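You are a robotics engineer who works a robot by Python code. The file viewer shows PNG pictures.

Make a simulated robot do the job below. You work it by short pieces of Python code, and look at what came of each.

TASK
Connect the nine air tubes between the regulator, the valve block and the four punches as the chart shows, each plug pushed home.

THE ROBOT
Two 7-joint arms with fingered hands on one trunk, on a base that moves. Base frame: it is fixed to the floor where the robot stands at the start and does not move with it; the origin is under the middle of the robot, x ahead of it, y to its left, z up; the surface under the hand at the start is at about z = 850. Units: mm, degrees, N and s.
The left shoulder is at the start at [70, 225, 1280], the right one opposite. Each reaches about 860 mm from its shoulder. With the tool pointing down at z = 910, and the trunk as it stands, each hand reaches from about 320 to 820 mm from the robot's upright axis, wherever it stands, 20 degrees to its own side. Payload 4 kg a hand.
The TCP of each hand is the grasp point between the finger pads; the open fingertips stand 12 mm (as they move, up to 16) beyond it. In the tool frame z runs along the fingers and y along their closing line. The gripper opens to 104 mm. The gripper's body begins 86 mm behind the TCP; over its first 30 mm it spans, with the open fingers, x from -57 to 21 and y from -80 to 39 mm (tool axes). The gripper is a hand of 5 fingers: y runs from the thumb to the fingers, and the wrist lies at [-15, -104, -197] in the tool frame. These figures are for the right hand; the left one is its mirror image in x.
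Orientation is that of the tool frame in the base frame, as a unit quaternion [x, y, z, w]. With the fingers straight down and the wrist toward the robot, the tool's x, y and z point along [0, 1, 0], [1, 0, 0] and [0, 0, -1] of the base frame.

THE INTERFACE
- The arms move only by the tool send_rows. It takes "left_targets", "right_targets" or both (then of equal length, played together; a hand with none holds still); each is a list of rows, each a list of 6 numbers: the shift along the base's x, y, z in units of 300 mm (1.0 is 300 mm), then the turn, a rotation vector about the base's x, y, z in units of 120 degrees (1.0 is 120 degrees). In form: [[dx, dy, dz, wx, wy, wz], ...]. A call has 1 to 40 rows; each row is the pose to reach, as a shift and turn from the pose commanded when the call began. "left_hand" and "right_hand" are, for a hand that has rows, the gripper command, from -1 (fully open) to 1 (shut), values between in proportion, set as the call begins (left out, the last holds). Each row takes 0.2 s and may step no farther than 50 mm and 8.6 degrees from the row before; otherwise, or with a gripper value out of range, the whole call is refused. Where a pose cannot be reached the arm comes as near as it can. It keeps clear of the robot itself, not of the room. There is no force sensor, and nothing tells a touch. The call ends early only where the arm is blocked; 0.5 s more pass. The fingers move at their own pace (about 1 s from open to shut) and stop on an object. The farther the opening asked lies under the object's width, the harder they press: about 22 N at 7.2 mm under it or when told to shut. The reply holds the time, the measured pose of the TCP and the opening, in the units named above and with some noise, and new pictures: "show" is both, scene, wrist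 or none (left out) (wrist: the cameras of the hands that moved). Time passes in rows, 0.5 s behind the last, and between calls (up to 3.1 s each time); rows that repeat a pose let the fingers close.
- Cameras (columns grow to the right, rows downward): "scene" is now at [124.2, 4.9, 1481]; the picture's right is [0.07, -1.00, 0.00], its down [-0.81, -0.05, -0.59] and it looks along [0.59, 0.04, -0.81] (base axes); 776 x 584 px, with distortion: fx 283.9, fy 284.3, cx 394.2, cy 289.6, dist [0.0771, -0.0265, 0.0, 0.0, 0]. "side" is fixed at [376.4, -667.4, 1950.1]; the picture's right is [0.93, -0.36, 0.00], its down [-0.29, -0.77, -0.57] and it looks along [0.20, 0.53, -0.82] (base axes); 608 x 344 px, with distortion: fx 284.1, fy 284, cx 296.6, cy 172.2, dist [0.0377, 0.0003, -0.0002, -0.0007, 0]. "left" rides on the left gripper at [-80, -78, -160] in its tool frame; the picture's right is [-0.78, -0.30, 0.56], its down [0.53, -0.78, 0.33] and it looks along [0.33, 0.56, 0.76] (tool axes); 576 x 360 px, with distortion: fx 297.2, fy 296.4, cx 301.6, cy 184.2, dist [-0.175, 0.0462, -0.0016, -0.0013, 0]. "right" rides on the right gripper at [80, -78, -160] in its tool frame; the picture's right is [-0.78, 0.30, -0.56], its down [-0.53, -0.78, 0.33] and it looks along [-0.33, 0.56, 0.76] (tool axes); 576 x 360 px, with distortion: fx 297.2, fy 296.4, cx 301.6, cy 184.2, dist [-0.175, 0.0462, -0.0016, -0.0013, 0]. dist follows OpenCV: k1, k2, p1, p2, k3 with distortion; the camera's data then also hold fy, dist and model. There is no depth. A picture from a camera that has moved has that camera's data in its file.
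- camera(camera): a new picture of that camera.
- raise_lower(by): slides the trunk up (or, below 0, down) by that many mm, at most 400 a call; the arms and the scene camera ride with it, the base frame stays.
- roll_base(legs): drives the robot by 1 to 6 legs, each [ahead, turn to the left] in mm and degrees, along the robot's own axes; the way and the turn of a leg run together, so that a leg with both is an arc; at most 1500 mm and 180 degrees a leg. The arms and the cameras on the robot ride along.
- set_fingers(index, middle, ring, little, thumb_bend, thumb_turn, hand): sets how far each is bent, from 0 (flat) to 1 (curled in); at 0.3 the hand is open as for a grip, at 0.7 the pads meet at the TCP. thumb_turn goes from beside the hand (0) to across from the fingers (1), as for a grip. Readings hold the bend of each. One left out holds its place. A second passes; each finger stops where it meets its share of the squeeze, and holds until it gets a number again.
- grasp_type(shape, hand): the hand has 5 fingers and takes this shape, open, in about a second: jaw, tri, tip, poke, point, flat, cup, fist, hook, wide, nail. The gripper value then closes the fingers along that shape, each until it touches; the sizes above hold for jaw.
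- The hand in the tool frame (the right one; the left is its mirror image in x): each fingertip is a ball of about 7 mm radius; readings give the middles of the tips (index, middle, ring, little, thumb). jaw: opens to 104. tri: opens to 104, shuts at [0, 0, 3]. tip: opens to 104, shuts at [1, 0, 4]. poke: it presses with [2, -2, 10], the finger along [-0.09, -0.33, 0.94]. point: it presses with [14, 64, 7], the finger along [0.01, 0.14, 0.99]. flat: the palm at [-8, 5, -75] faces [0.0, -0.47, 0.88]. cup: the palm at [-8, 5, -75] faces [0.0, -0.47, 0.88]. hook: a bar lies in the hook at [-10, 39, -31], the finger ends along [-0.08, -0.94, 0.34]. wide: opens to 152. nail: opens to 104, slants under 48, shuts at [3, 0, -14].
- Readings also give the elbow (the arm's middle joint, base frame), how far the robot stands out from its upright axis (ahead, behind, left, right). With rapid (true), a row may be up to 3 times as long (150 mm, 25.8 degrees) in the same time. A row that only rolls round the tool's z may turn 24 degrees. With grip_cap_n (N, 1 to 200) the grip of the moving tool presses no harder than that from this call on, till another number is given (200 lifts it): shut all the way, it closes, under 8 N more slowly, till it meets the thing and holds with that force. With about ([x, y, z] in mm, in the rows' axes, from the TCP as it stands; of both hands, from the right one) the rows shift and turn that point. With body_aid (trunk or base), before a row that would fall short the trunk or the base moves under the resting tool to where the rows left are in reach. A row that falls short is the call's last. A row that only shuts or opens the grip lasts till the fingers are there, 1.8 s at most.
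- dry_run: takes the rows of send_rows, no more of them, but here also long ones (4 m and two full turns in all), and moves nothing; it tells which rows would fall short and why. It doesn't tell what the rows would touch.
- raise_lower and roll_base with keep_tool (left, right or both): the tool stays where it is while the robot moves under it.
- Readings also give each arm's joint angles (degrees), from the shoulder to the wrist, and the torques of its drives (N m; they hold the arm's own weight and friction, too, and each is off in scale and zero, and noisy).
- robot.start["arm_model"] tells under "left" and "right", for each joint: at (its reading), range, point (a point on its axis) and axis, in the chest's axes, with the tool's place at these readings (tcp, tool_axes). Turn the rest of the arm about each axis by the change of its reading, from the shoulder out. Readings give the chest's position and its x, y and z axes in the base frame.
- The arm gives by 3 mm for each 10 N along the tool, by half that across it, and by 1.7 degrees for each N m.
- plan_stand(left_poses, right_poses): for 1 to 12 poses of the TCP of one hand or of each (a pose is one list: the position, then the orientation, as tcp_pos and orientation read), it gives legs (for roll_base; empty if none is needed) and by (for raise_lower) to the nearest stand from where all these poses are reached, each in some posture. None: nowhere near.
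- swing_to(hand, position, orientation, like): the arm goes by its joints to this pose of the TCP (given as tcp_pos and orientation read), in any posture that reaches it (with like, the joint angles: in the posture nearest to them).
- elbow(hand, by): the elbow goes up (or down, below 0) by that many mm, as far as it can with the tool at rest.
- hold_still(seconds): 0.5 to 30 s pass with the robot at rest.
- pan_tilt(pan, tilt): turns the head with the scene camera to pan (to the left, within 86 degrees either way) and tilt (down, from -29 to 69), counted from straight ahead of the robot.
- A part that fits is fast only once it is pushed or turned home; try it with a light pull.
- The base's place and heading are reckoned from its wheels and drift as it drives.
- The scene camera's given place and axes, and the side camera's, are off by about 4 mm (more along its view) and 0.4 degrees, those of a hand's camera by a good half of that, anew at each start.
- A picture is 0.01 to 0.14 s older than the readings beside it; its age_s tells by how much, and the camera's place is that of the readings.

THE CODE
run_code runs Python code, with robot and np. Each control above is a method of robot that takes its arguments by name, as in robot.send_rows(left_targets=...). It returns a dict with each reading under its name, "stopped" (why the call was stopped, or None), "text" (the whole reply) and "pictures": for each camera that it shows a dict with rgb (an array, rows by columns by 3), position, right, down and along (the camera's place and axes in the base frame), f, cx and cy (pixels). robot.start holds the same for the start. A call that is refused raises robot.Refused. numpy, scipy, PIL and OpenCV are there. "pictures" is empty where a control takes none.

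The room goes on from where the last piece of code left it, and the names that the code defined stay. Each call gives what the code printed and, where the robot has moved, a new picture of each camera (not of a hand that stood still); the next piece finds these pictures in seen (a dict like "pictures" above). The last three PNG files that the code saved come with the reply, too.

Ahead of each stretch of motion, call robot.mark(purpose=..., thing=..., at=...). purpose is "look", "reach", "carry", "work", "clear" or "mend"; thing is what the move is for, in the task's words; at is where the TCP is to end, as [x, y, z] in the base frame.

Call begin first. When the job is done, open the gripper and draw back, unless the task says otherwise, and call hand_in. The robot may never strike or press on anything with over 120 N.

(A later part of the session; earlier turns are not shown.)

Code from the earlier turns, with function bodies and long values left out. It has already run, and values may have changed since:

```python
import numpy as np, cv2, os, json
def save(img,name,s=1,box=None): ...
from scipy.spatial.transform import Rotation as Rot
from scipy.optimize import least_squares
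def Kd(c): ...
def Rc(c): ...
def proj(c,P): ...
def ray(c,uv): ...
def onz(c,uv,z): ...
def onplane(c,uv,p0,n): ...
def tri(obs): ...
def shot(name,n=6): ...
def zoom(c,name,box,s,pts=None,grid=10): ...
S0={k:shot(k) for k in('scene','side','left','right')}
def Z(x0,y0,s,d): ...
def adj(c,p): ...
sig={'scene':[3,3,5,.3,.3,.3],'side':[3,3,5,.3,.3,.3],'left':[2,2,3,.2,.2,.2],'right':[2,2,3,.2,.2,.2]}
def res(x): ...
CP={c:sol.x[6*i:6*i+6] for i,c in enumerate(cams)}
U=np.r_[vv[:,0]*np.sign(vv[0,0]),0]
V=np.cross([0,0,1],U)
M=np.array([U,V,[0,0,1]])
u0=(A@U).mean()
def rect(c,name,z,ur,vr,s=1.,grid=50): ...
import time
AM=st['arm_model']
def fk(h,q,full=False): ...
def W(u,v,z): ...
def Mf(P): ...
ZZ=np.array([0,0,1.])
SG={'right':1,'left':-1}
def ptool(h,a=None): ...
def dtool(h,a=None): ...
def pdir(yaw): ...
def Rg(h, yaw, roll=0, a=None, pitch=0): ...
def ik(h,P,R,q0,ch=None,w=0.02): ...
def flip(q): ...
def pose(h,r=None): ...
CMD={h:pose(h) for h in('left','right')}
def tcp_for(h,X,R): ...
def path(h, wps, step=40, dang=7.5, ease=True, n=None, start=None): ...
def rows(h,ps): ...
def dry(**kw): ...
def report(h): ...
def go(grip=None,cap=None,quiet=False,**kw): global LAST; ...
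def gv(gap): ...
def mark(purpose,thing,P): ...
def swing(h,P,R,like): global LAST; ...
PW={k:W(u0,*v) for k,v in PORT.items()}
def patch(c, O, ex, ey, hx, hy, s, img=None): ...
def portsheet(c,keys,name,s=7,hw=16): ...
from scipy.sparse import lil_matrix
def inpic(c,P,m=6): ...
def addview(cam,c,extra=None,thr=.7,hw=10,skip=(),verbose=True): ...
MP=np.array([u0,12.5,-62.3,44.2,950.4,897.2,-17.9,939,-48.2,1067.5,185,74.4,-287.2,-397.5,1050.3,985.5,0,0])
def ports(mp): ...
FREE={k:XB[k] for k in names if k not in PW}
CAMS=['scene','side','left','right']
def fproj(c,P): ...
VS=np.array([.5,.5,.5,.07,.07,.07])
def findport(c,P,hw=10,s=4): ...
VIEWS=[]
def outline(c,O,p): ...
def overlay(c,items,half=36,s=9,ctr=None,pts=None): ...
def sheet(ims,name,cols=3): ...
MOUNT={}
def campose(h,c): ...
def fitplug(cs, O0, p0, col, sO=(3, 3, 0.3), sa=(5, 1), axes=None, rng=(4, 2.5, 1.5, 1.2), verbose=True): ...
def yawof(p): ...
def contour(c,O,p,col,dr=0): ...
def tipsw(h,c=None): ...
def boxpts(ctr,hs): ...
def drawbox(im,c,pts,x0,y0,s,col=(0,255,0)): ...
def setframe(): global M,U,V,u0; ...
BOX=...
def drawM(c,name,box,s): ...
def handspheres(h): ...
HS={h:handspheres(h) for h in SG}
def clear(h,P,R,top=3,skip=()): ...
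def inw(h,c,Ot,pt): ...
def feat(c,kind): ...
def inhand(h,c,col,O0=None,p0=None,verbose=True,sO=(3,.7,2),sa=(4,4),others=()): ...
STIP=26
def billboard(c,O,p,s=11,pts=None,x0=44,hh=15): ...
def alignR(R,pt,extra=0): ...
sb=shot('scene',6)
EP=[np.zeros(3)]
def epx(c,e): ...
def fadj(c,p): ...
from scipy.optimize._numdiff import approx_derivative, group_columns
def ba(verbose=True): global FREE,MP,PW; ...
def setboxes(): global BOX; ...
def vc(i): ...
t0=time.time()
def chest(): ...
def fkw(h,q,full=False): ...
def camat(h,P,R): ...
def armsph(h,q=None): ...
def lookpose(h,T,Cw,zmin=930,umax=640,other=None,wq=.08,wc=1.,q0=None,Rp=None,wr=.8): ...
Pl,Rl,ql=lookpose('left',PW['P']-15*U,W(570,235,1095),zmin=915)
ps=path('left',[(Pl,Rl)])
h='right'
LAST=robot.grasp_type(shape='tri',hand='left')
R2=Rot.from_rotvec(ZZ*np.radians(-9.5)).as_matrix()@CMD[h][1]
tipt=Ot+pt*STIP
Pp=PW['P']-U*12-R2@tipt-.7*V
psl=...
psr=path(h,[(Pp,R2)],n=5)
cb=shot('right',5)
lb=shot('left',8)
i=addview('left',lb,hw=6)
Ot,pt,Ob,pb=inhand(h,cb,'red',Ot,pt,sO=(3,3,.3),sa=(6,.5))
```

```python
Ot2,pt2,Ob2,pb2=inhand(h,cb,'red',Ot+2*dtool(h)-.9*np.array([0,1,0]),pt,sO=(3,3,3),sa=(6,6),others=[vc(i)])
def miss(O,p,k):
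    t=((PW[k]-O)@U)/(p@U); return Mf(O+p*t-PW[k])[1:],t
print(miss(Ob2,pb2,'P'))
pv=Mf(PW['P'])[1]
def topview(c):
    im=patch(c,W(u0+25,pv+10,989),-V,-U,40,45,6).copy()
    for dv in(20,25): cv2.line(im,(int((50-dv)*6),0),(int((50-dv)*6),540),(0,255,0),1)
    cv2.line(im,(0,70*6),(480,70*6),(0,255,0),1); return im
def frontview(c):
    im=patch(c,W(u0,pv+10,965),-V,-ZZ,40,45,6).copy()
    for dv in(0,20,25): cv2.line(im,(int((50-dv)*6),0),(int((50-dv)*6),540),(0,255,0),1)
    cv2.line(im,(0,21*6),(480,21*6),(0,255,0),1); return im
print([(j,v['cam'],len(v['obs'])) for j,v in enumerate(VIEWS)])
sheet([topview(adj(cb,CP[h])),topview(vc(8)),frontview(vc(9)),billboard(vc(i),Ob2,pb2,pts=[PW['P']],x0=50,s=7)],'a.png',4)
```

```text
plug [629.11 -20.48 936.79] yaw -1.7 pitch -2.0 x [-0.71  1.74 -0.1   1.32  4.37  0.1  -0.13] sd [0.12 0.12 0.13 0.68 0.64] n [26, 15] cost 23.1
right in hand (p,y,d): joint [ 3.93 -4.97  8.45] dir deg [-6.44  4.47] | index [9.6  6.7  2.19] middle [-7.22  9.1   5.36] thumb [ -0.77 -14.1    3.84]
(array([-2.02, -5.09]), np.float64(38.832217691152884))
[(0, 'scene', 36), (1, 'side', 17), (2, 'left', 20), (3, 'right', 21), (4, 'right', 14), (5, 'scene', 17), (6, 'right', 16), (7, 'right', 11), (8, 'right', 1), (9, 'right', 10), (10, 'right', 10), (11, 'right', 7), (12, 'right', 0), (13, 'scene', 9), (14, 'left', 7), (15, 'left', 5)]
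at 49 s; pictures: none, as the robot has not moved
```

View /workdir/runs/start0/a.png

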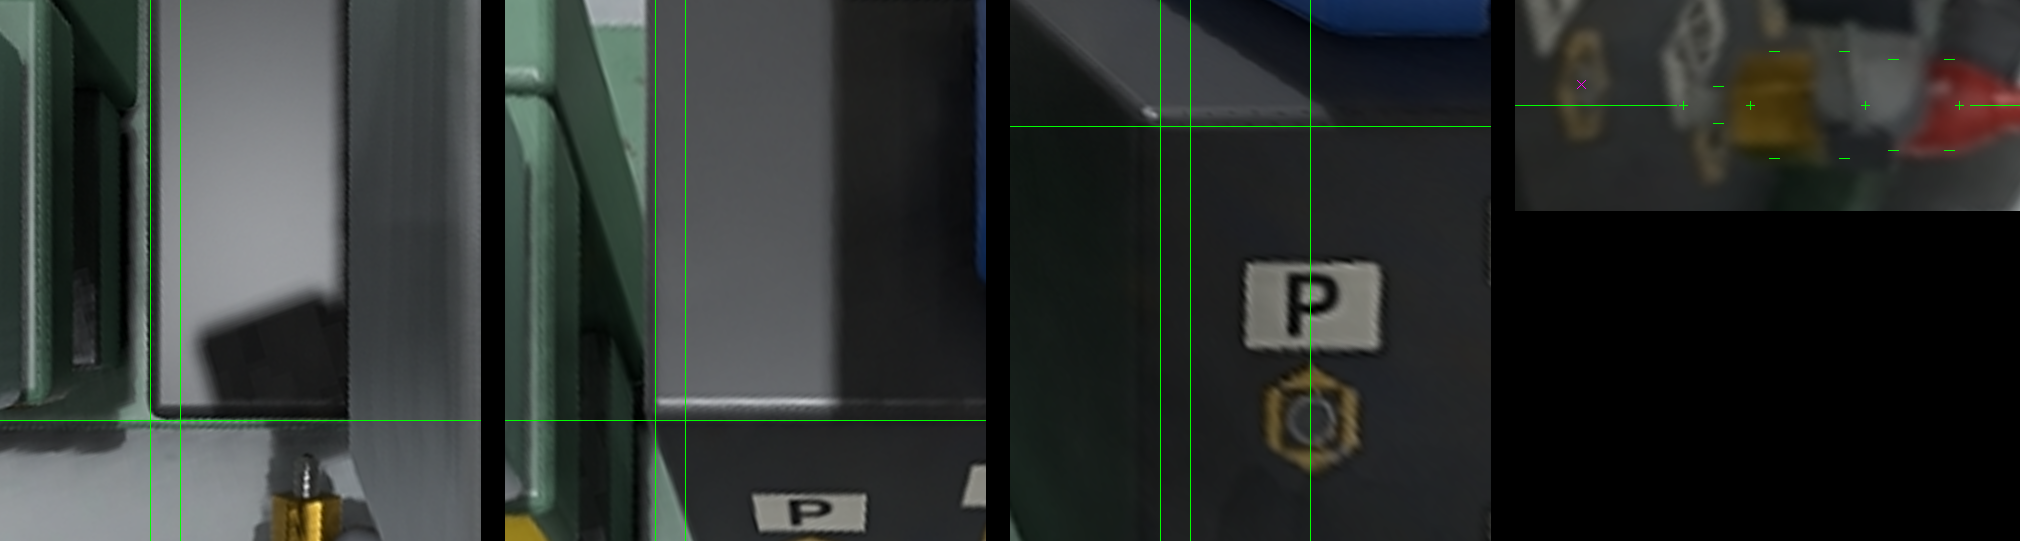

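```python
def nudge(h,d,rot=None,about=None):
    P,R=CMD[h]
    if rot is not None:
        Q=Rot.from_rotvec(np.radians(rot)@M).as_matrix(); P=about+Q@(P-about); R=Q@R
    return P+np.array(d,float)@M,R
def look2(h,col,k,Ot,pt,name='a.png',add=True,n=6,sO=(2,2,2),sa=(4,4)):
    o='left' if h=='right' else 'right'
    c1=shot(h,n); c2=shot(o,n+2); i=addview(o,c2,hw=4,verbose=False,skip=() if add else (k,)); ba(False)
    Ot,pt,O,p=inhand(h,c1,col,Ot,pt,sO=sO,sa=sa,others=[vc(i)],verbose=False)
    ax=np.array([ptool(h),[0,1.,0],dtool(h)]); T=Mf(O+p*STIP-PW[k])
    print('tip-port (u,v,z)',T,'yaw %.1f pitch %.1f'%(yawof(p),np.degrees(np.arcsin(p[2]))),'| in hand',ax@Ot,np.degrees(ax@pt)[1:],'ports seen',list(VIEWS[i]['obs']))
    sheet([billboard(adj(c1,CP[h]),O,p,pts=[PW[k]],x0=44,s=10),billboard(vc(i),O,p,pts=[PW[k]],x0=44,s=10)],name)
    return Ot,pt,O,p
mark('work','red tube plug into port P',PW['P']-U*19)
q=nudge(h,[10,1.0,3.8],[0,-1.5,1.2],Ob2+pb2*STIP)
go(right=path(h,[q],n=3))
Ot,pt,Ob,pb=look2(h,'red','P',Ot2,pt2,add=False)
```

```text
right: uvz [635.14 -22.31 946.2 ] err [0.65 2.2  0.05] rot [-0.23  0.15 -0.1 ] gap 4.7 q [73, -10, -88, 62, 60, -100, 162] chest z 1279.7
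tip-port (u,v,z) [-1.31  0.76  0.39] yaw -3.3 pitch -1.1 | in hand [ 4.34 -4.86  8.54] [-4.    3.92] ports seen ['A1', 'WU', 'LU']
at 50 s; pictures: scene, right, side, a.png
```

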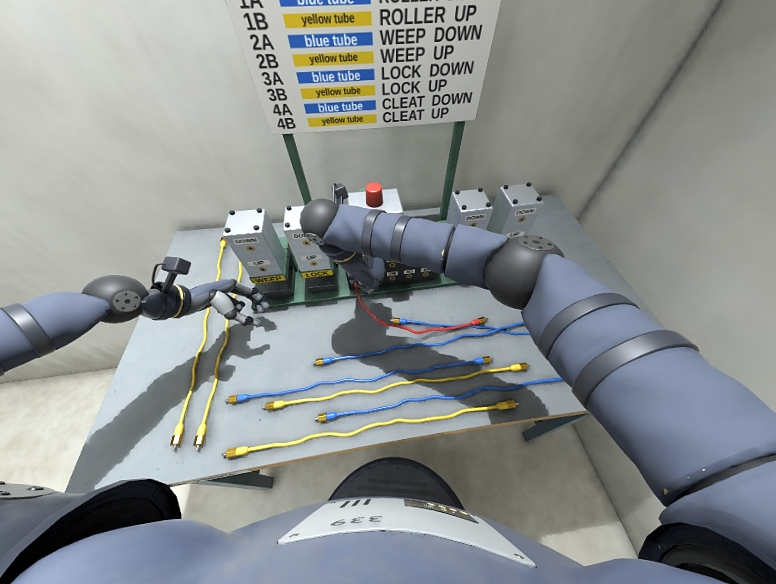

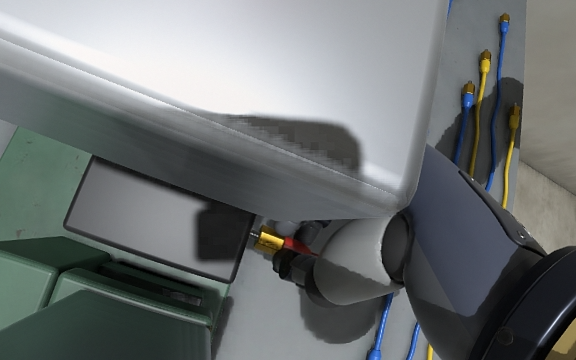

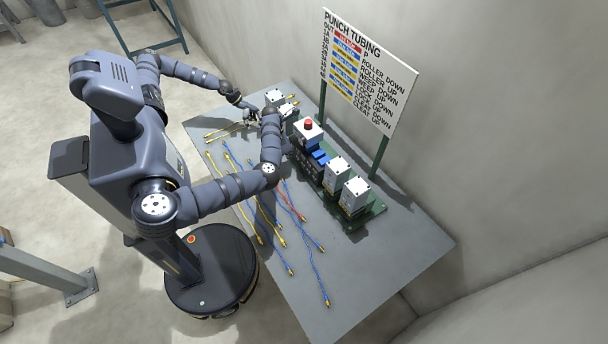

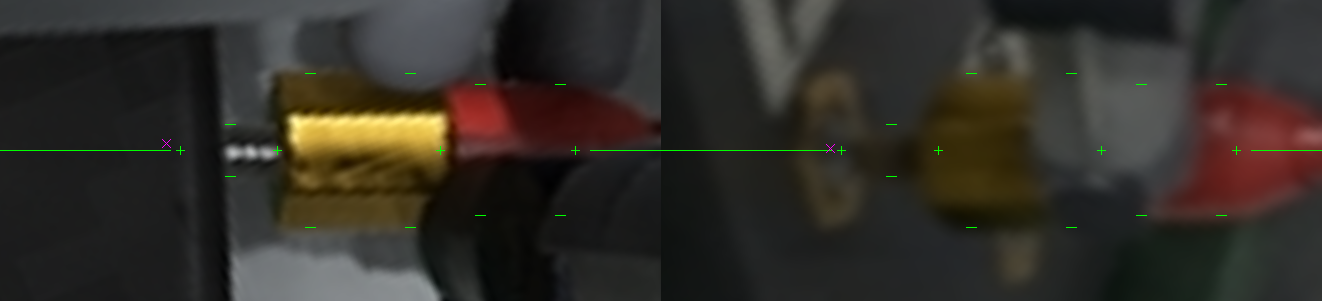

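```python
q=nudge(h,[0,-1.2,0],[0,0,2],Ob+pb*STIP)
ps=[(q[0]+U*d,q[1]) for d in(1,3.5,6,8.5,11,13.5)]
print(clear(h,*ps[-1]),LAST['right_joint torques'])
go(right=ps); print(LAST['right_joint torques'],LAST['right_fingertips'])
Ot3,pt3,Ob,pb=look2(h,'red','P',Ot,pt,add=False,sO=(4,2,2))
```

```text
[(6.2, 'block', 24), (16.0, 'reg', 33), (23.6, 'gauge', 13)] [15.71, -5.58, 4.38, 1.13, -0.21, -0.13, 0.14]
right: uvz [647.43 -25.98 950.3 ] err [-0.78  0.83  4.15] rot [-0.17  0.08  0.12] gap 2.3 q [74, -11, -88, 60, 59, -98, 158] chest z 1278.6
[15.21, -2.96, 3.0, -0.28, -0.55, 0.07, 0.21] [[6.9, 2.9, 1.7], [-9.3, 2.4, 0.2], [-24.5, -4.3, -65.5], [-36.6, -6.5, -69.3], [0.0, -4.9, 1.0]]
tip-port (u,v,z) [11.6   0.46 -0.09] yaw -1.1 pitch -1.8 | in hand [ 5.56 -6.45 11.92] [-3.73  4.76] ports seen ['WU', 'LU']
at 52 s; pictures: scene, right, side, a.png
```

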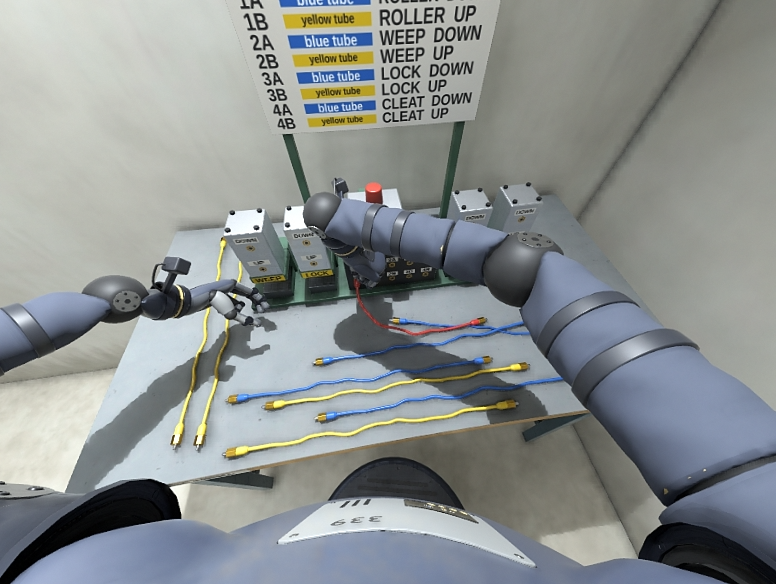

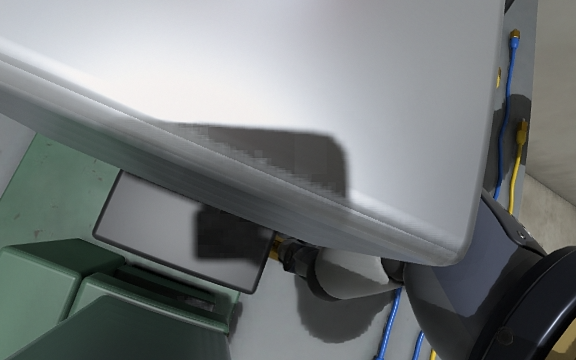

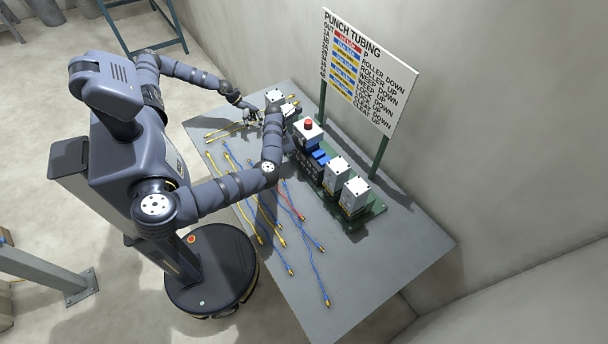

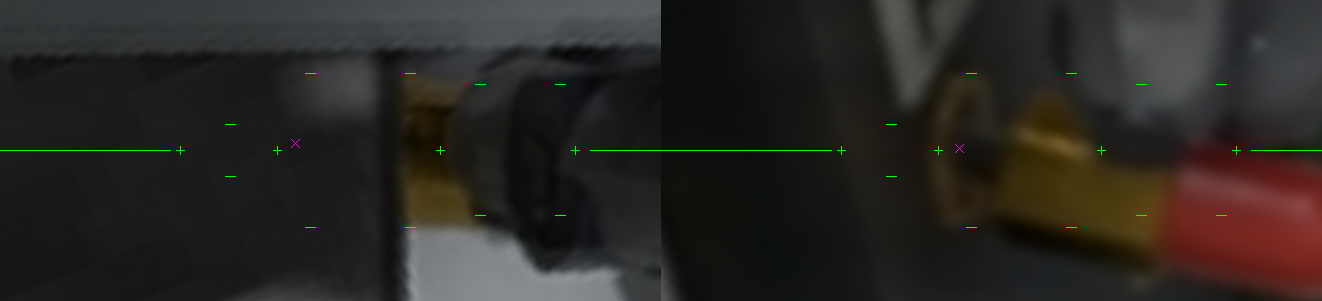

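```python
cl=vc(len(VIEWS)-1); cr=adj(shot('right',6),CP['right']); cs=adj(shot('scene',8),CP['scene'])
p0=np.cos(np.radians(15))*U+np.sin(np.radians(15))*ZZ
Ob,pb=fitplug([cl,cr],PW['P']-p0*21.5,p0,'red',sO=(3,1,2),sa=(3,8))
print('tip',Mf(Ob+pb*STIP-PW['P']))
def bright(im,g=1.8): return np.clip(im.astype(float)*g,0,255).astype(np.uint8)
ft=np.array(LAST['right_fingertips']); P,R=pose('right'); tp=[P+R@ft[j] for j in(0,1,4)]; print([Mf(t-PW['P']) for t in tp])
sheet([bright(overlay(cl,[(Ob,pb)],34,9,pts=[PW['P']]+tp)),bright(overlay(cr,[(Ob,pb)],50,6,pts=tp)),bright(overlay(cs,[(Ob,pb)],25,12))],'a.png')
```

```text
plug [646.84 -18.72 935.26] yaw -0.9 pitch 18.0 x [-0.11  0.77  0.46 -0.85  3.02  0.41  0.02] sd [0.27 0.21 0.21 1.56 1.6 ] n [27, 9] cost 17.8
tip [3.73 0.38 2.89]
[array([-13.61,  -9.62,   8.4 ]), array([-29.66,  -7.12,   7.44]), array([-19.75,  -1.49,  10.65])]
at 52 s; pictures: a.png
```

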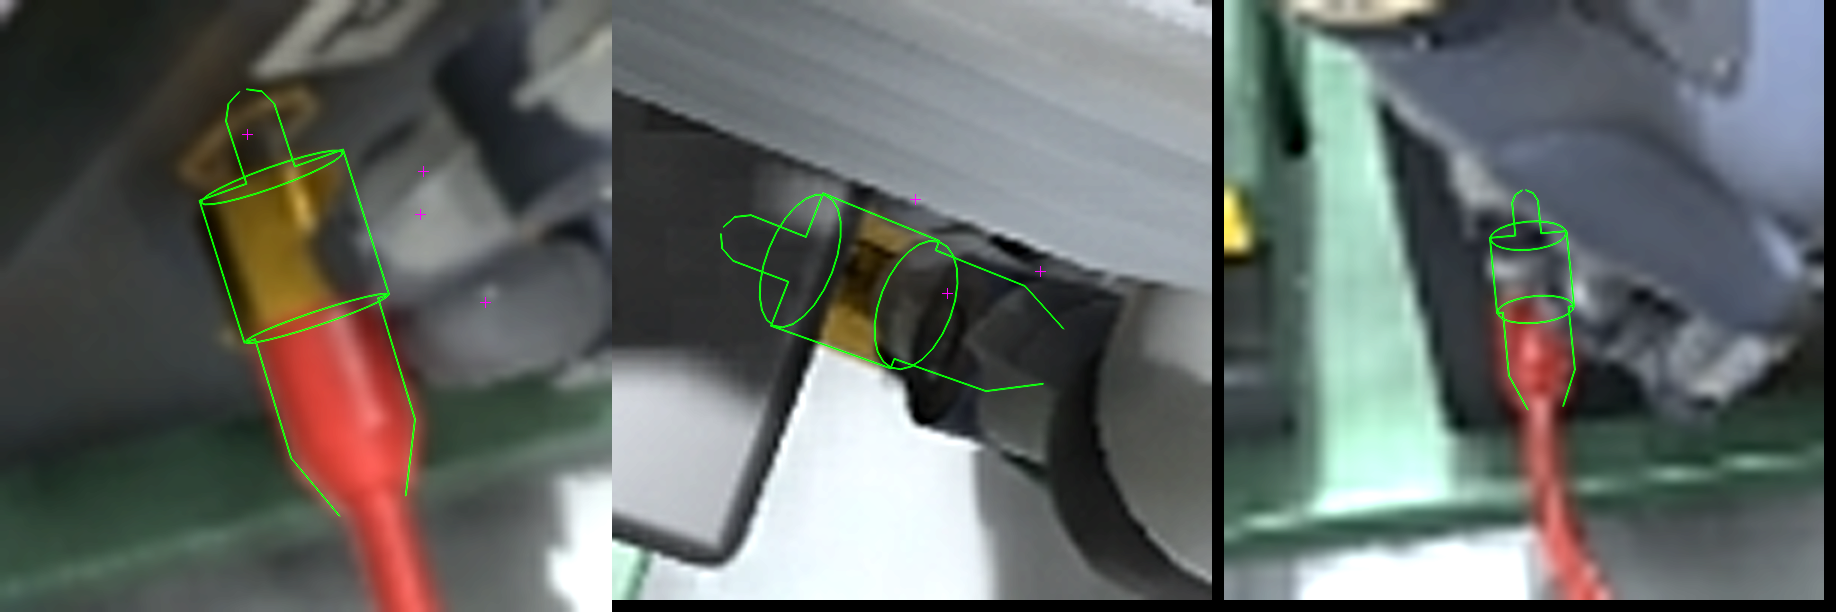

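```python
h='right'; mark('mend','red tube plug, half in port P',PW['P']-U*25)
Pm,Rm=pose(h); Rn=Rg(h,-2,18,pitch=9); print(Mf(Rn@ptool(h)))
gp=np.array([0,-2,1.5])@np.array([ptool(h),[0,1.,0],dtool(h)])
Pn=PW['P']+np.array([-25,.5,-4.5])@M-Rn@gp
ps=[(Pm+ZZ*.5,CMD[h][1])]*2+path(h,[(Pn,Rn)],n=3,start=(Pm,CMD[h][1]))
print([clear(h,*q,top=2) for q in ps[1:]],Mf(Pn))
go(right=ps,grip=gv(30)); print(LAST['right_fingertips'])
cl=adj(shot('left',8),CP['left']+VIEWS[-1]['p']); cr=adj(shot('right',6),CP['right'])
ft=np.array(LAST['right_fingertips']); P,R=pose('right'); tp=[P+R@ft[j] for j in(0,1,4)]
sheet([bright(overlay(cl,[(Ob,pb)],34,9,pts=[PW['P']]+tp)),bright(overlay(cr,[(Ob,pb)],50,6,pts=tp),1.3)],'a.png')
```

```text
[ 0.99 -0.03  0.16]
[[(7.0, 'block', 24), (13.8, 'reg', 33)], [(8.0, 'block', 24), (20.9, 'reg', 33)], [(9.5, 'block', 24), (26.8, 'reg', 2)], [(10.1, 'block', 24), (26.6, 'reg', 2)]] [642.63 -21.34 936.7 ]
right: uvz [642.04 -19.32 937.6 ] err [-0.59  2.02  0.9 ] rot [-0.01  0.12 -0.15] gap 29.7 q [73, -9, -92, 67, 53, -96, 162] chest z 1278.6
[[7.2, 22.6, 3.7], [-8.9, 22.3, 4.0], [-24.3, -6.5, -55.0], [-36.0, -7.5, -62.3], [-0.2, -22.9, 3.6]]
at 54 s; pictures: scene, right, side, a.png
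```

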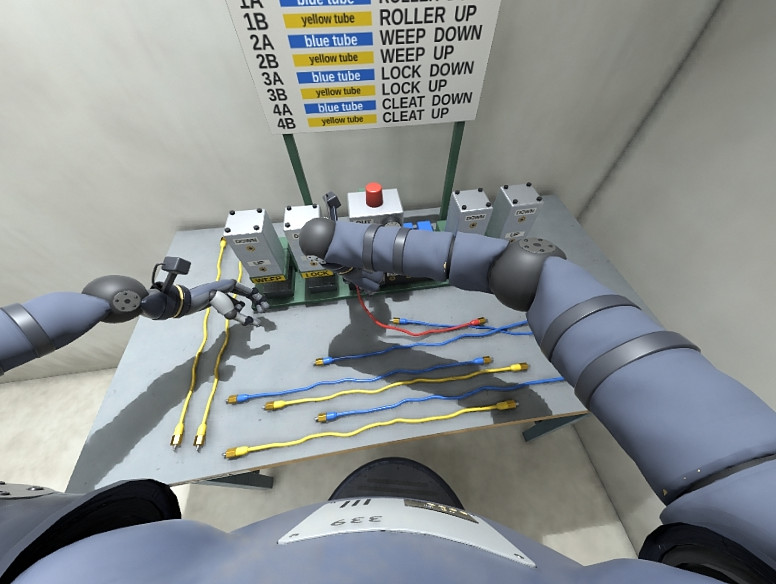

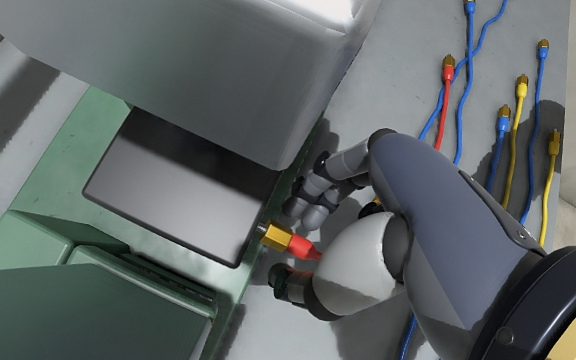

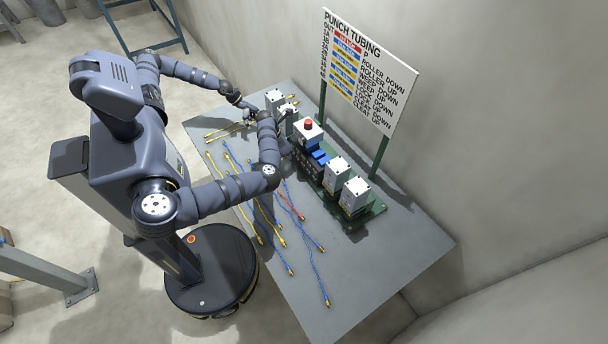

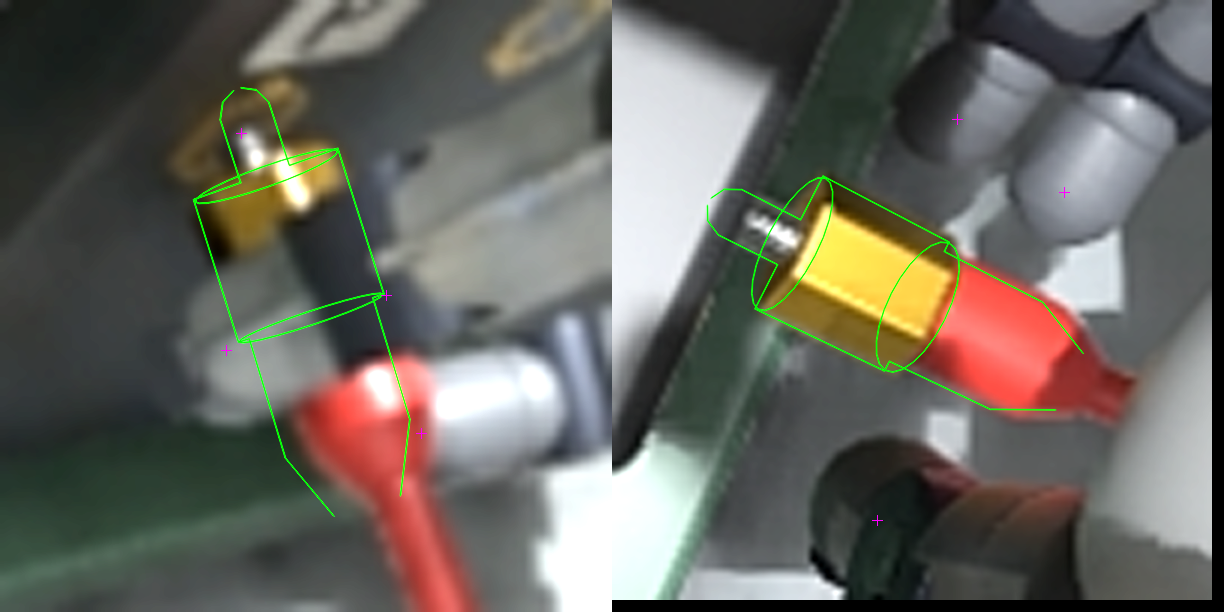

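```python
Ob,pb=fitplug([cl,cr],Ob,pb,'red',sO=(2,1,2),sa=(3,5)); print('tip',Mf(Ob+pb*STIP-PW['P']))
ax=np.array([ptool(h),[0,1.,0],dtool(h)]); P,R=campose(h,cr0) if 'cr0' in dir() else pose(h); print('in tool',ax@R.T@(Ob-P),np.degrees(ax@R.T@pb)[1:])
def jac(h,q):
    P,R,pts,axs=fk(h,q,True); c,Rch=chest(); return np.vstack([np.cross(axs,(P-pts)/1000).T,axs.T])
def force(h,r0,r1):
    J=jac(h,r1[h+'_joint angles'])[:3]; dt=np.array(r1[h+'_joint torques'])-np.array(r0[h+'_joint torques'])
    return Mf(np.linalg.lstsq(J.T,dt,rcond=None)[0])
mark('work','red tube plug into port P',PW['P']-U*19)
Pc,R=CMD[h]; Pc=Pc-1.0*V
go(right=[(Pc,R)]*3,grip=1); r0=LAST; print(LAST['right_fingertips'])
CMD[h]=(Pc,R); pit=np.degrees(np.arcsin(pb[2])); q=nudge(h,[0,0,0],[0,pit-1,0],PW['P']+U*1.5); print(Mf(q[0]),Mf(q[1]@ptool(h)),clear(h,q[0]+U*9,q[1]))
```

```text
plug [646.37 -19.01 936.68] yaw -0.1 pitch 12.8 x [-0.   -0.31  1.5   0.75 -5.23  0.1   0.08] sd [0.16 0.07 0.19 0.4  0.93] n [11, 35] cost 26.8
tip [3.88 0.41 2.04]
in tool [4.12 0.04 1.64] [-3.08 -3.13]
right: uvz [643.56 -22.13 935.2 ] err [ 0.93  0.22 -1.5 ] rot [-0.    0.33  0.  ] gap 5.5 q [73, -9, -92, 67, 53, -96, 162] chest z 1278.6
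[[9.3, 9.4, 4.8], [-9.1, 8.3, 5.0], [-24.3, -6.5, -55.0], [-36.0, -7.5, -62.3], [0.4, -15.4, 3.3]]
[642.44 -22.34 942.25] [ 1.   -0.03 -0.05] [(2.7, 'block', 24), (5.9, 'reg', 11), (20.3, 'sol', 16)]
at 55 s; pictures: scene, right, side
```

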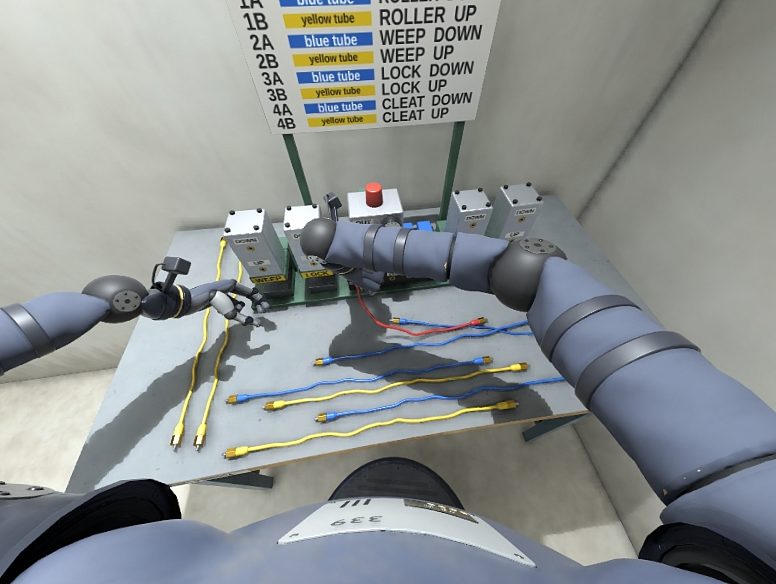

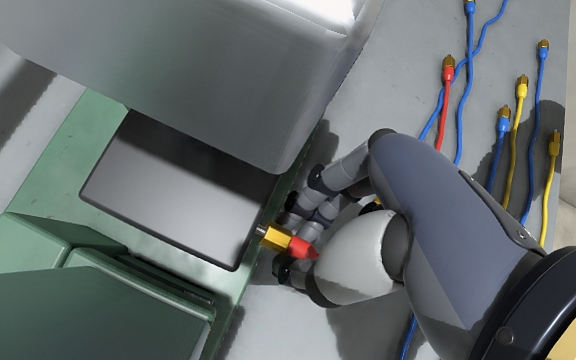

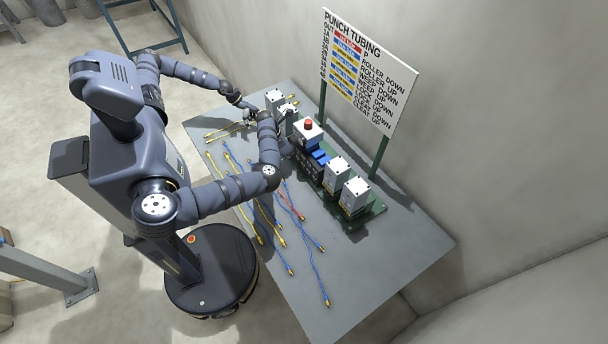

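```python
q=nudge(h,[0,0,0],[0,10.5,0],PW['P']+U*1.5); LP=VIEWS[-1]['p'].copy(); ims=[]
def seat(h,k,col,O,p,show=True):
    o='left' if h=='right' else 'right'
    cl=adj(shot(o,6),CP[o]+LP); cr=adj(shot(h,4),CP[h])
    O,p=fitplug([cl,cr],O,p,col,sO=(3,1,1.5),sa=(3,4),verbose=False,rng=(3,2,1.5,1.2))
    print('tip',Mf(O+p*STIP-PW[k]),'yaw %.1f pitch %.1f'%(yawof(p),np.degrees(np.arcsin(p[2]))),'F',force(h,r0,LAST),LAST[h+'_fingertips'][0],LAST[h+'_fingertips'][4])
    if show: ims.extend([bright(billboard(cr,O,p,pts=[PW[k]],x0=34,s=9,hh=13),1.3),bright(billboard(cl,O,p,pts=[PW[k]],x0=34,s=9,hh=13))])
    return O,p
go(right=path(h,[q],n=3)+[(q[0]+U*1.5,q[1])])
Ob,pb=seat(h,'P','red',PW['P']-U*21,U)
go(right=[(q[0]+U*3.5,q[1]),(q[0]+U*5.5,q[1])])
Ob,pb=seat(h,'P','red',Ob+2*U,pb)
sheet(ims,'a.png',2)
```

```text
right: uvz [642.   -21.77 940.1 ] err [-1.9   0.57 -1.53] rot [-0.3   0.59 -0.11] gap 3.0 q [74, -14, -90, 55, 61, -99, 152] chest z 1278.9
tip [ 7.95  1.08 -2.17] yaw -0.1 pitch -1.2 F [ 3.26 -1.65  4.47] [4.1, 5.2, 3.3] [-1.2, -4.0, 0.0]
right: uvz [641.64 -23.85 939.2 ] err [-6.27 -1.5  -2.43] rot [-0.36  0.99 -0.29] gap 0.3 q [74, -14, -90, 54, 61, -99, 151] chest z 1278.5
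tip [10.55  1.61 -0.11] yaw 0.3 pitch -0.6 F [14.07  4.5   7.21] [11.0, 5.1, 3.8] [-0.5, -3.7, 0.6]
at 57 s; pictures: scene, right, side, a.png
```

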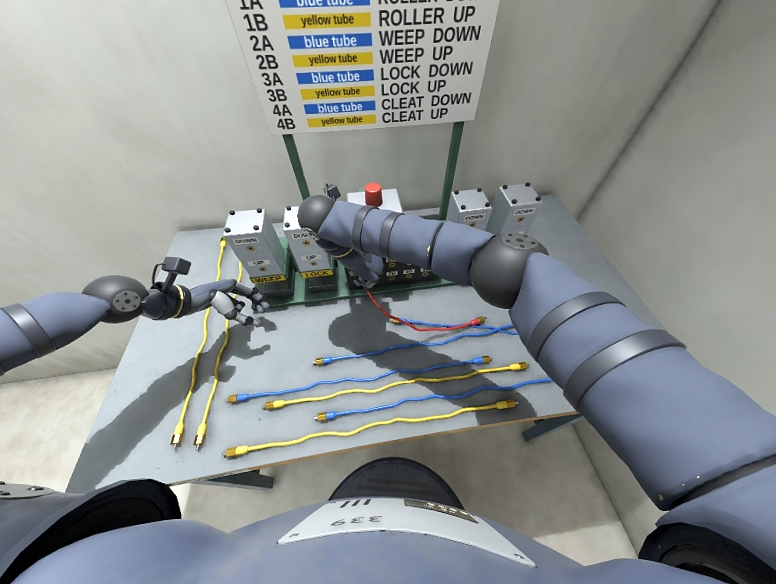

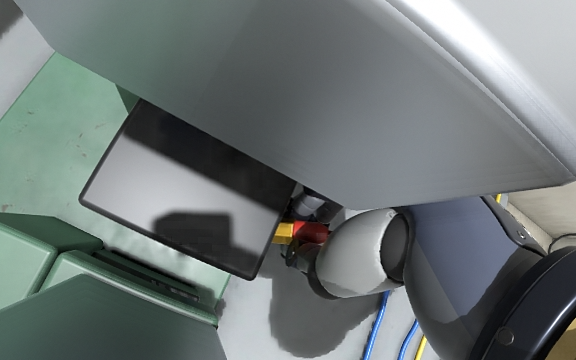

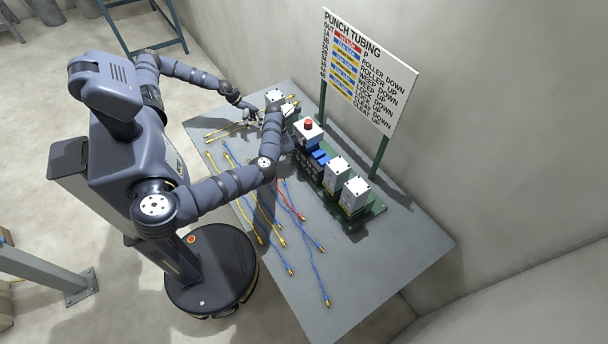

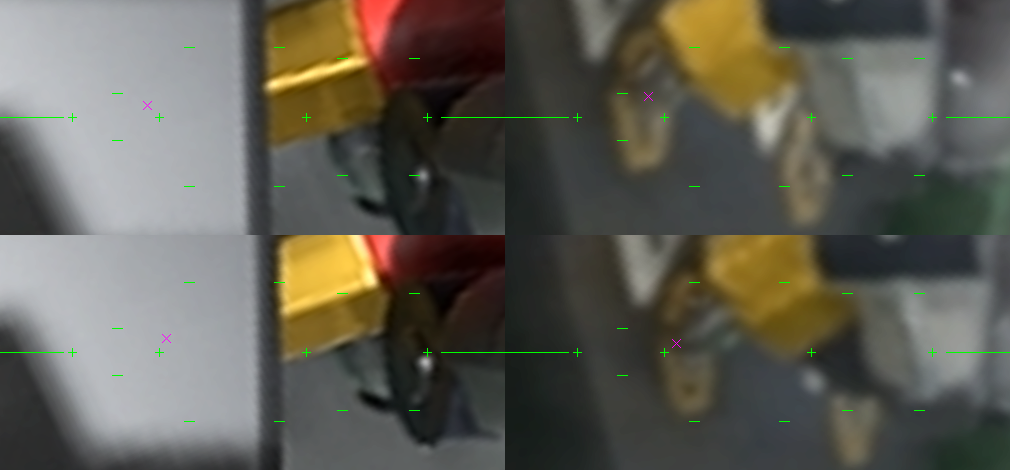

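```python
P,R=pose(h); print(clear(h,P,R,top=4),Mf(R@ptool(h)),LAST['right_fingertips'],LAST['right_bend'])
cl=adj(shot('left',8),CP['left']+LP); cr=adj(shot('right',6),CP['right']); cs=adj(shot('scene',8),CP['scene']); cd=epx(adj(shot('side',8),CP['side']),EP[0])
p0=np.array([.86,.27,-.42])@M; p0/=np.linalg.norm(p0)
Ob,pb=fitplug([cl,cr],PW['P']-p0*22,p0,'red',sO=(3,3,3),sa=(8,8)); print('tip',Mf(Ob+pb*STIP-PW['P']))
def drawsph(c,h,box,s):
    im=bright(zoom(c,None,box,s,grid=0),1.4).copy(); P,R=pose(h)
    for x in HS[h]:
        X=P+R@x[:3]; q=(proj(c,X)[0]-box[:2]+.5)*s; cv2.circle(im,(int(q[0]),int(q[1])),int(x[3]*c['f']/((X-c['position'])@c['along'])*s),(0,255,0),1)
    return im
sheet([bright(overlay(cl,[(Ob,pb)],60,5,ctr=Ob+ZZ*20)),bright(overlay(cr,[(Ob,pb)],60,5),1.2),drawsph(cs,h,(290,180,410,310),5)],'a.png')
```

```text
[(12.5, 'block', 24), (16.4, 'reg', 11), (27.4, 'L', 1), (29.8, 'gauge', 13)] [ 1.   -0.04 -0.04] [[11.0, 5.1, 3.8], [-7.6, 1.2, 1.4], [-25.6, -4.6, -66.6], [-37.4, -6.3, -71.4], [-0.5, -3.7, 0.6]] [0.7, 0.72, 1.0, 1.0, 0.7, 1.0]
plug [651.95 -26.43 947.71] yaw 26.2 pitch -13.2 x [ 3.29 -1.87 -0.66  8.8  11.79  0.6  -0.38] sd [0.24 0.11 0.27 0.89 2.26] n [16, 14] cost 39.2
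tip [6.82 4.24 1.36]
at 57 s; pictures: a.png
```

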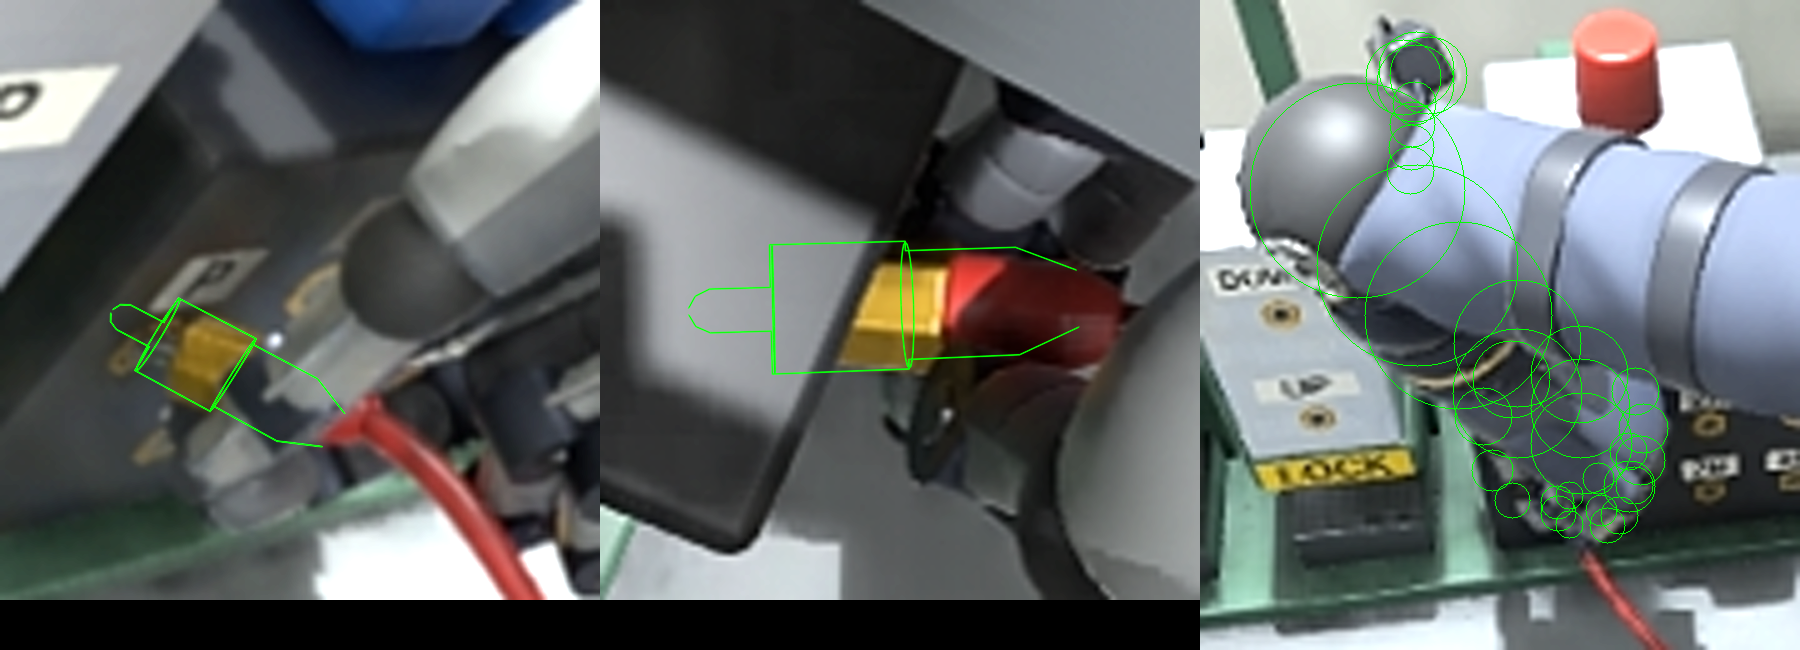

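```python
def pd(yaw,pit): return np.cos(np.radians(pit))*pdir(yaw)+np.sin(np.radians(pit))*ZZ
best=[]
for yw in(20,27):
  for pi in(-18,-28):
    p0=pd(yw,pi); best.append(fitplug([cl,cr],PW['P']-p0*23.5,p0,'red',sO=(2,1.5,1.5),sa=(5,5),rng=(3,2,1.5,1.2)))
Ob,pb=best[-1]; print('tip',Mf(Ob+pb*STIP-PW['P']))
P,R=pose(h); print('in tool',R.T@(Ob-P),R.T@pb)
sheet([bright(overlay(cl,[(Ob,pb)],32,10,pts=[PW['P']])),bright(overlay(cr,[(Ob,pb)],40,8),1.3)],'a.png')
```

```text
plug [647.57 -28.39 949.7 ] yaw 21.1 pitch -20.1 x [-0.38 -1.43  2.01  1.01 -2.14  0.56  0.2 ] sd [0.19 0.09 0.34 0.61 1.91] n [13, 22] cost 39.9
plug [647.43 -28.36 950.73] yaw 21.1 pitch -25.3 x [-0.96 -1.36 -1.31  0.95  2.69  0.44  0.12] sd [0.19 0.08 0.28 0.55 1.56] n [13, 23] cost 33.1
plug [647.58 -28.39 949.71] yaw 21.3 pitch -20.1 x [-0.39  1.26  2.02 -5.4  -2.18  0.54  0.18] sd [0.19 0.08 0.34 0.61 1.9 ] n [13, 22] cost 40.0
plug [647.43 -28.36 950.72] yaw 21.1 pitch -25.2 x [-0.96  1.36 -1.32 -5.34  2.66  0.44  0.12] sd [0.19 0.07 0.29 0.51 1.57] n [13, 24] cost 34.2
tip [ 1.53 -0.4  -0.76]
in tool [  7.15   0.6  -11.62] [ 0.77 -0.23  0.59]
at 57 s; pictures: a.png
```

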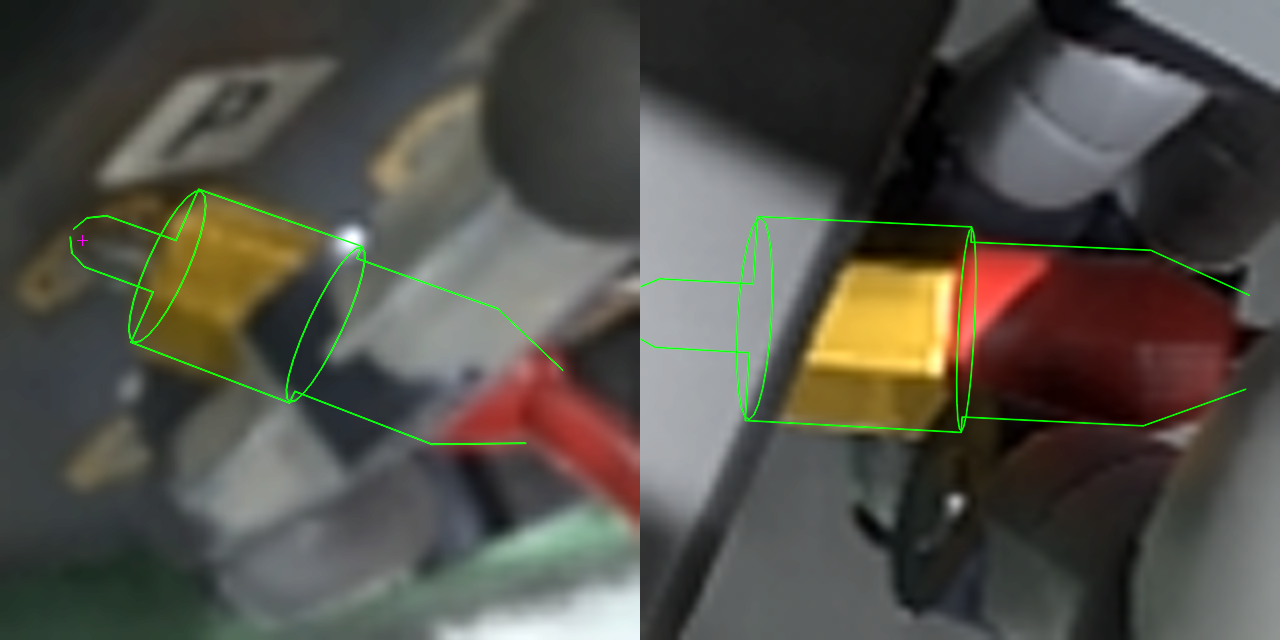

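```python
Pm,Rm=pose(h); piv=PW['P']+.5*U
axv=np.cross(pb,U); Q=Rot.from_rotvec(axv/np.linalg.norm(axv)*np.arcsin(np.linalg.norm(axv)))
for ro in(0,8,16):
    QQ=Rot.from_rotvec(U*np.radians(ro))*Q; ps=[(Pm+U*2.5,Rm)]
    for f in np.linspace(0,1,8)[1:]:
        Qf=Rot.from_rotvec(QQ.as_rotvec()*f).as_matrix(); ps.append((piv+Qf@(Pm-piv)+U*2,Qf@Rm))
    print(ro,dry(right=ps+[(ps[-1][0]+U*12,ps[-1][1])])[:160],clear(h,ps[-1][0]+U*8,ps[-1][1]),ik(h,*ps[-1],LAST['right_joint angles'],chest()[0])[0].round(0))
    if ro==8: keep=ps
```

```text
0 every row is in reach
right fingertips at the last pose, as now bent (base frame): [[657.0, 125.0, 928.0], [641.0, 131.0, 923.0], [589.0, 121.0, 969.0], [577.0, [(-1.2, 'block', 30), (24.3, 'L', 31), (26.8, 'reg', 0)] [  49.  -17.  -68.   65.    8. -107.  170.]
8 every row is in reach
right fingertips at the last pose, as now bent (base frame): [[657.0, 126.0, 928.0], [640.0, 134.0, 924.0], [590.0, 117.0, 970.0], [577.0, [(-1.2, 'block', 30), (19.5, 'reg', 1), (26.0, 'L', 31)] [  47.  -14.  -64.   71.   10. -104.  170.]
16 every row is in reach
right fingertips at the last pose, as now bent (base frame): [[656.0, 128.0, 928.0], [640.0, 136.0, 926.0], [591.0, 113.0, 970.0], [578.0, [(-1.2, 'block', 30), (17.4, 'reg', 0), (28.2, 'L', 31)] [  45.  -11.  -60.   75.   12. -100.  170.]
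at 57 s; pictures: scene, side
```

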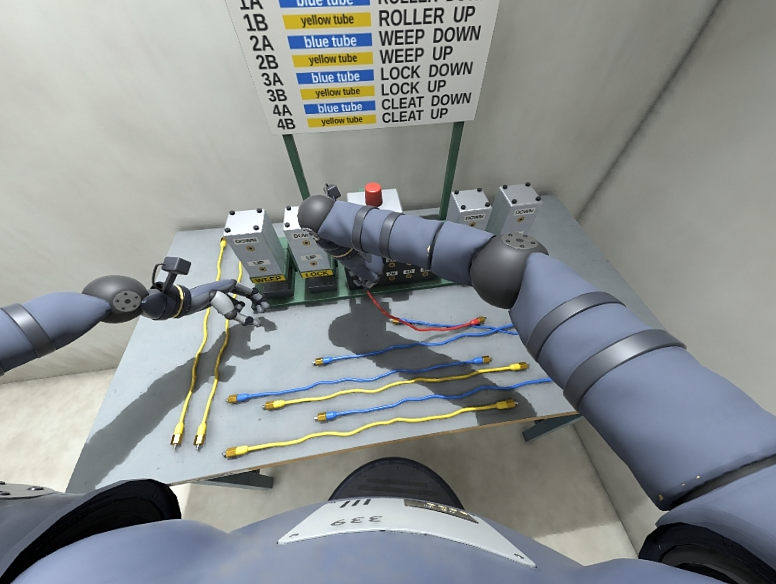

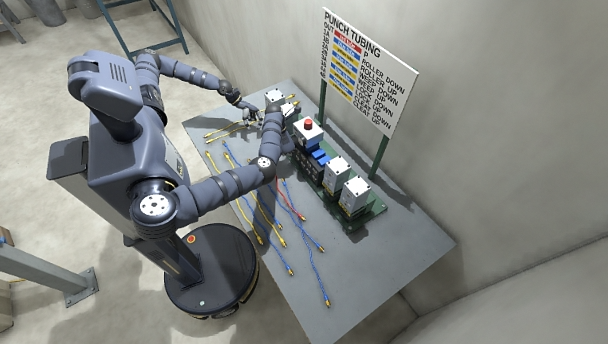

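```python
Ot=Rm.T@(Ob-Pm); pt=Rm.T@pb
go(right=keep); print(LAST['right_fingertips'])
cr0=shot(h,6); P,R=campose(h,cr0); cl=adj(shot('left',8),CP['left']+LP); cr=adj(cr0,CP['right'])
Ob,pb=fitplug([cl,cr],P+R@Ot,R@pt,'red',sO=(3,3,3),sa=(8,8),rng=(5,3,2,1.2)); print('tip',Mf(Ob+pb*STIP-PW['P']),force(h,r0,LAST))
sheet([bright(overlay(cl,[(Ob,pb)],32,9,pts=[PW['P']])),bright(overlay(cr,[(Ob,pb)],48,6,pts=[PW['P']]),1.3)],'a.png')
```

```text
right: uvz [645.29 -13.09 926.6 ] err [-1.61  0.16 -1.76] rot [ 0.09  0.67 -0.22] gap 0.3 q [48, -12, -66, 71, 14, -104, 172] chest z 1278.7
[[9.3, 3.8, 3.6], [-10.4, -2.3, 1.5], [-25.2, -4.2, -67.0], [-37.1, -4.8, -71.5], [-0.9, -4.0, 2.3]]
plug [646.98 -19.41 939.55] yaw 0.3 pitch 15.4 x [ 2.61  3.01  1.67  0.38 16.68  0.09 -0.02] sd [0.12 0.08 0.31 0.56 1.41] n [13, 28] cost 48.0
tip [4.2  0.19 6.05] [-5.97  3.89  7.61]
at 59 s; pictures: scene, right, side, a.png
```

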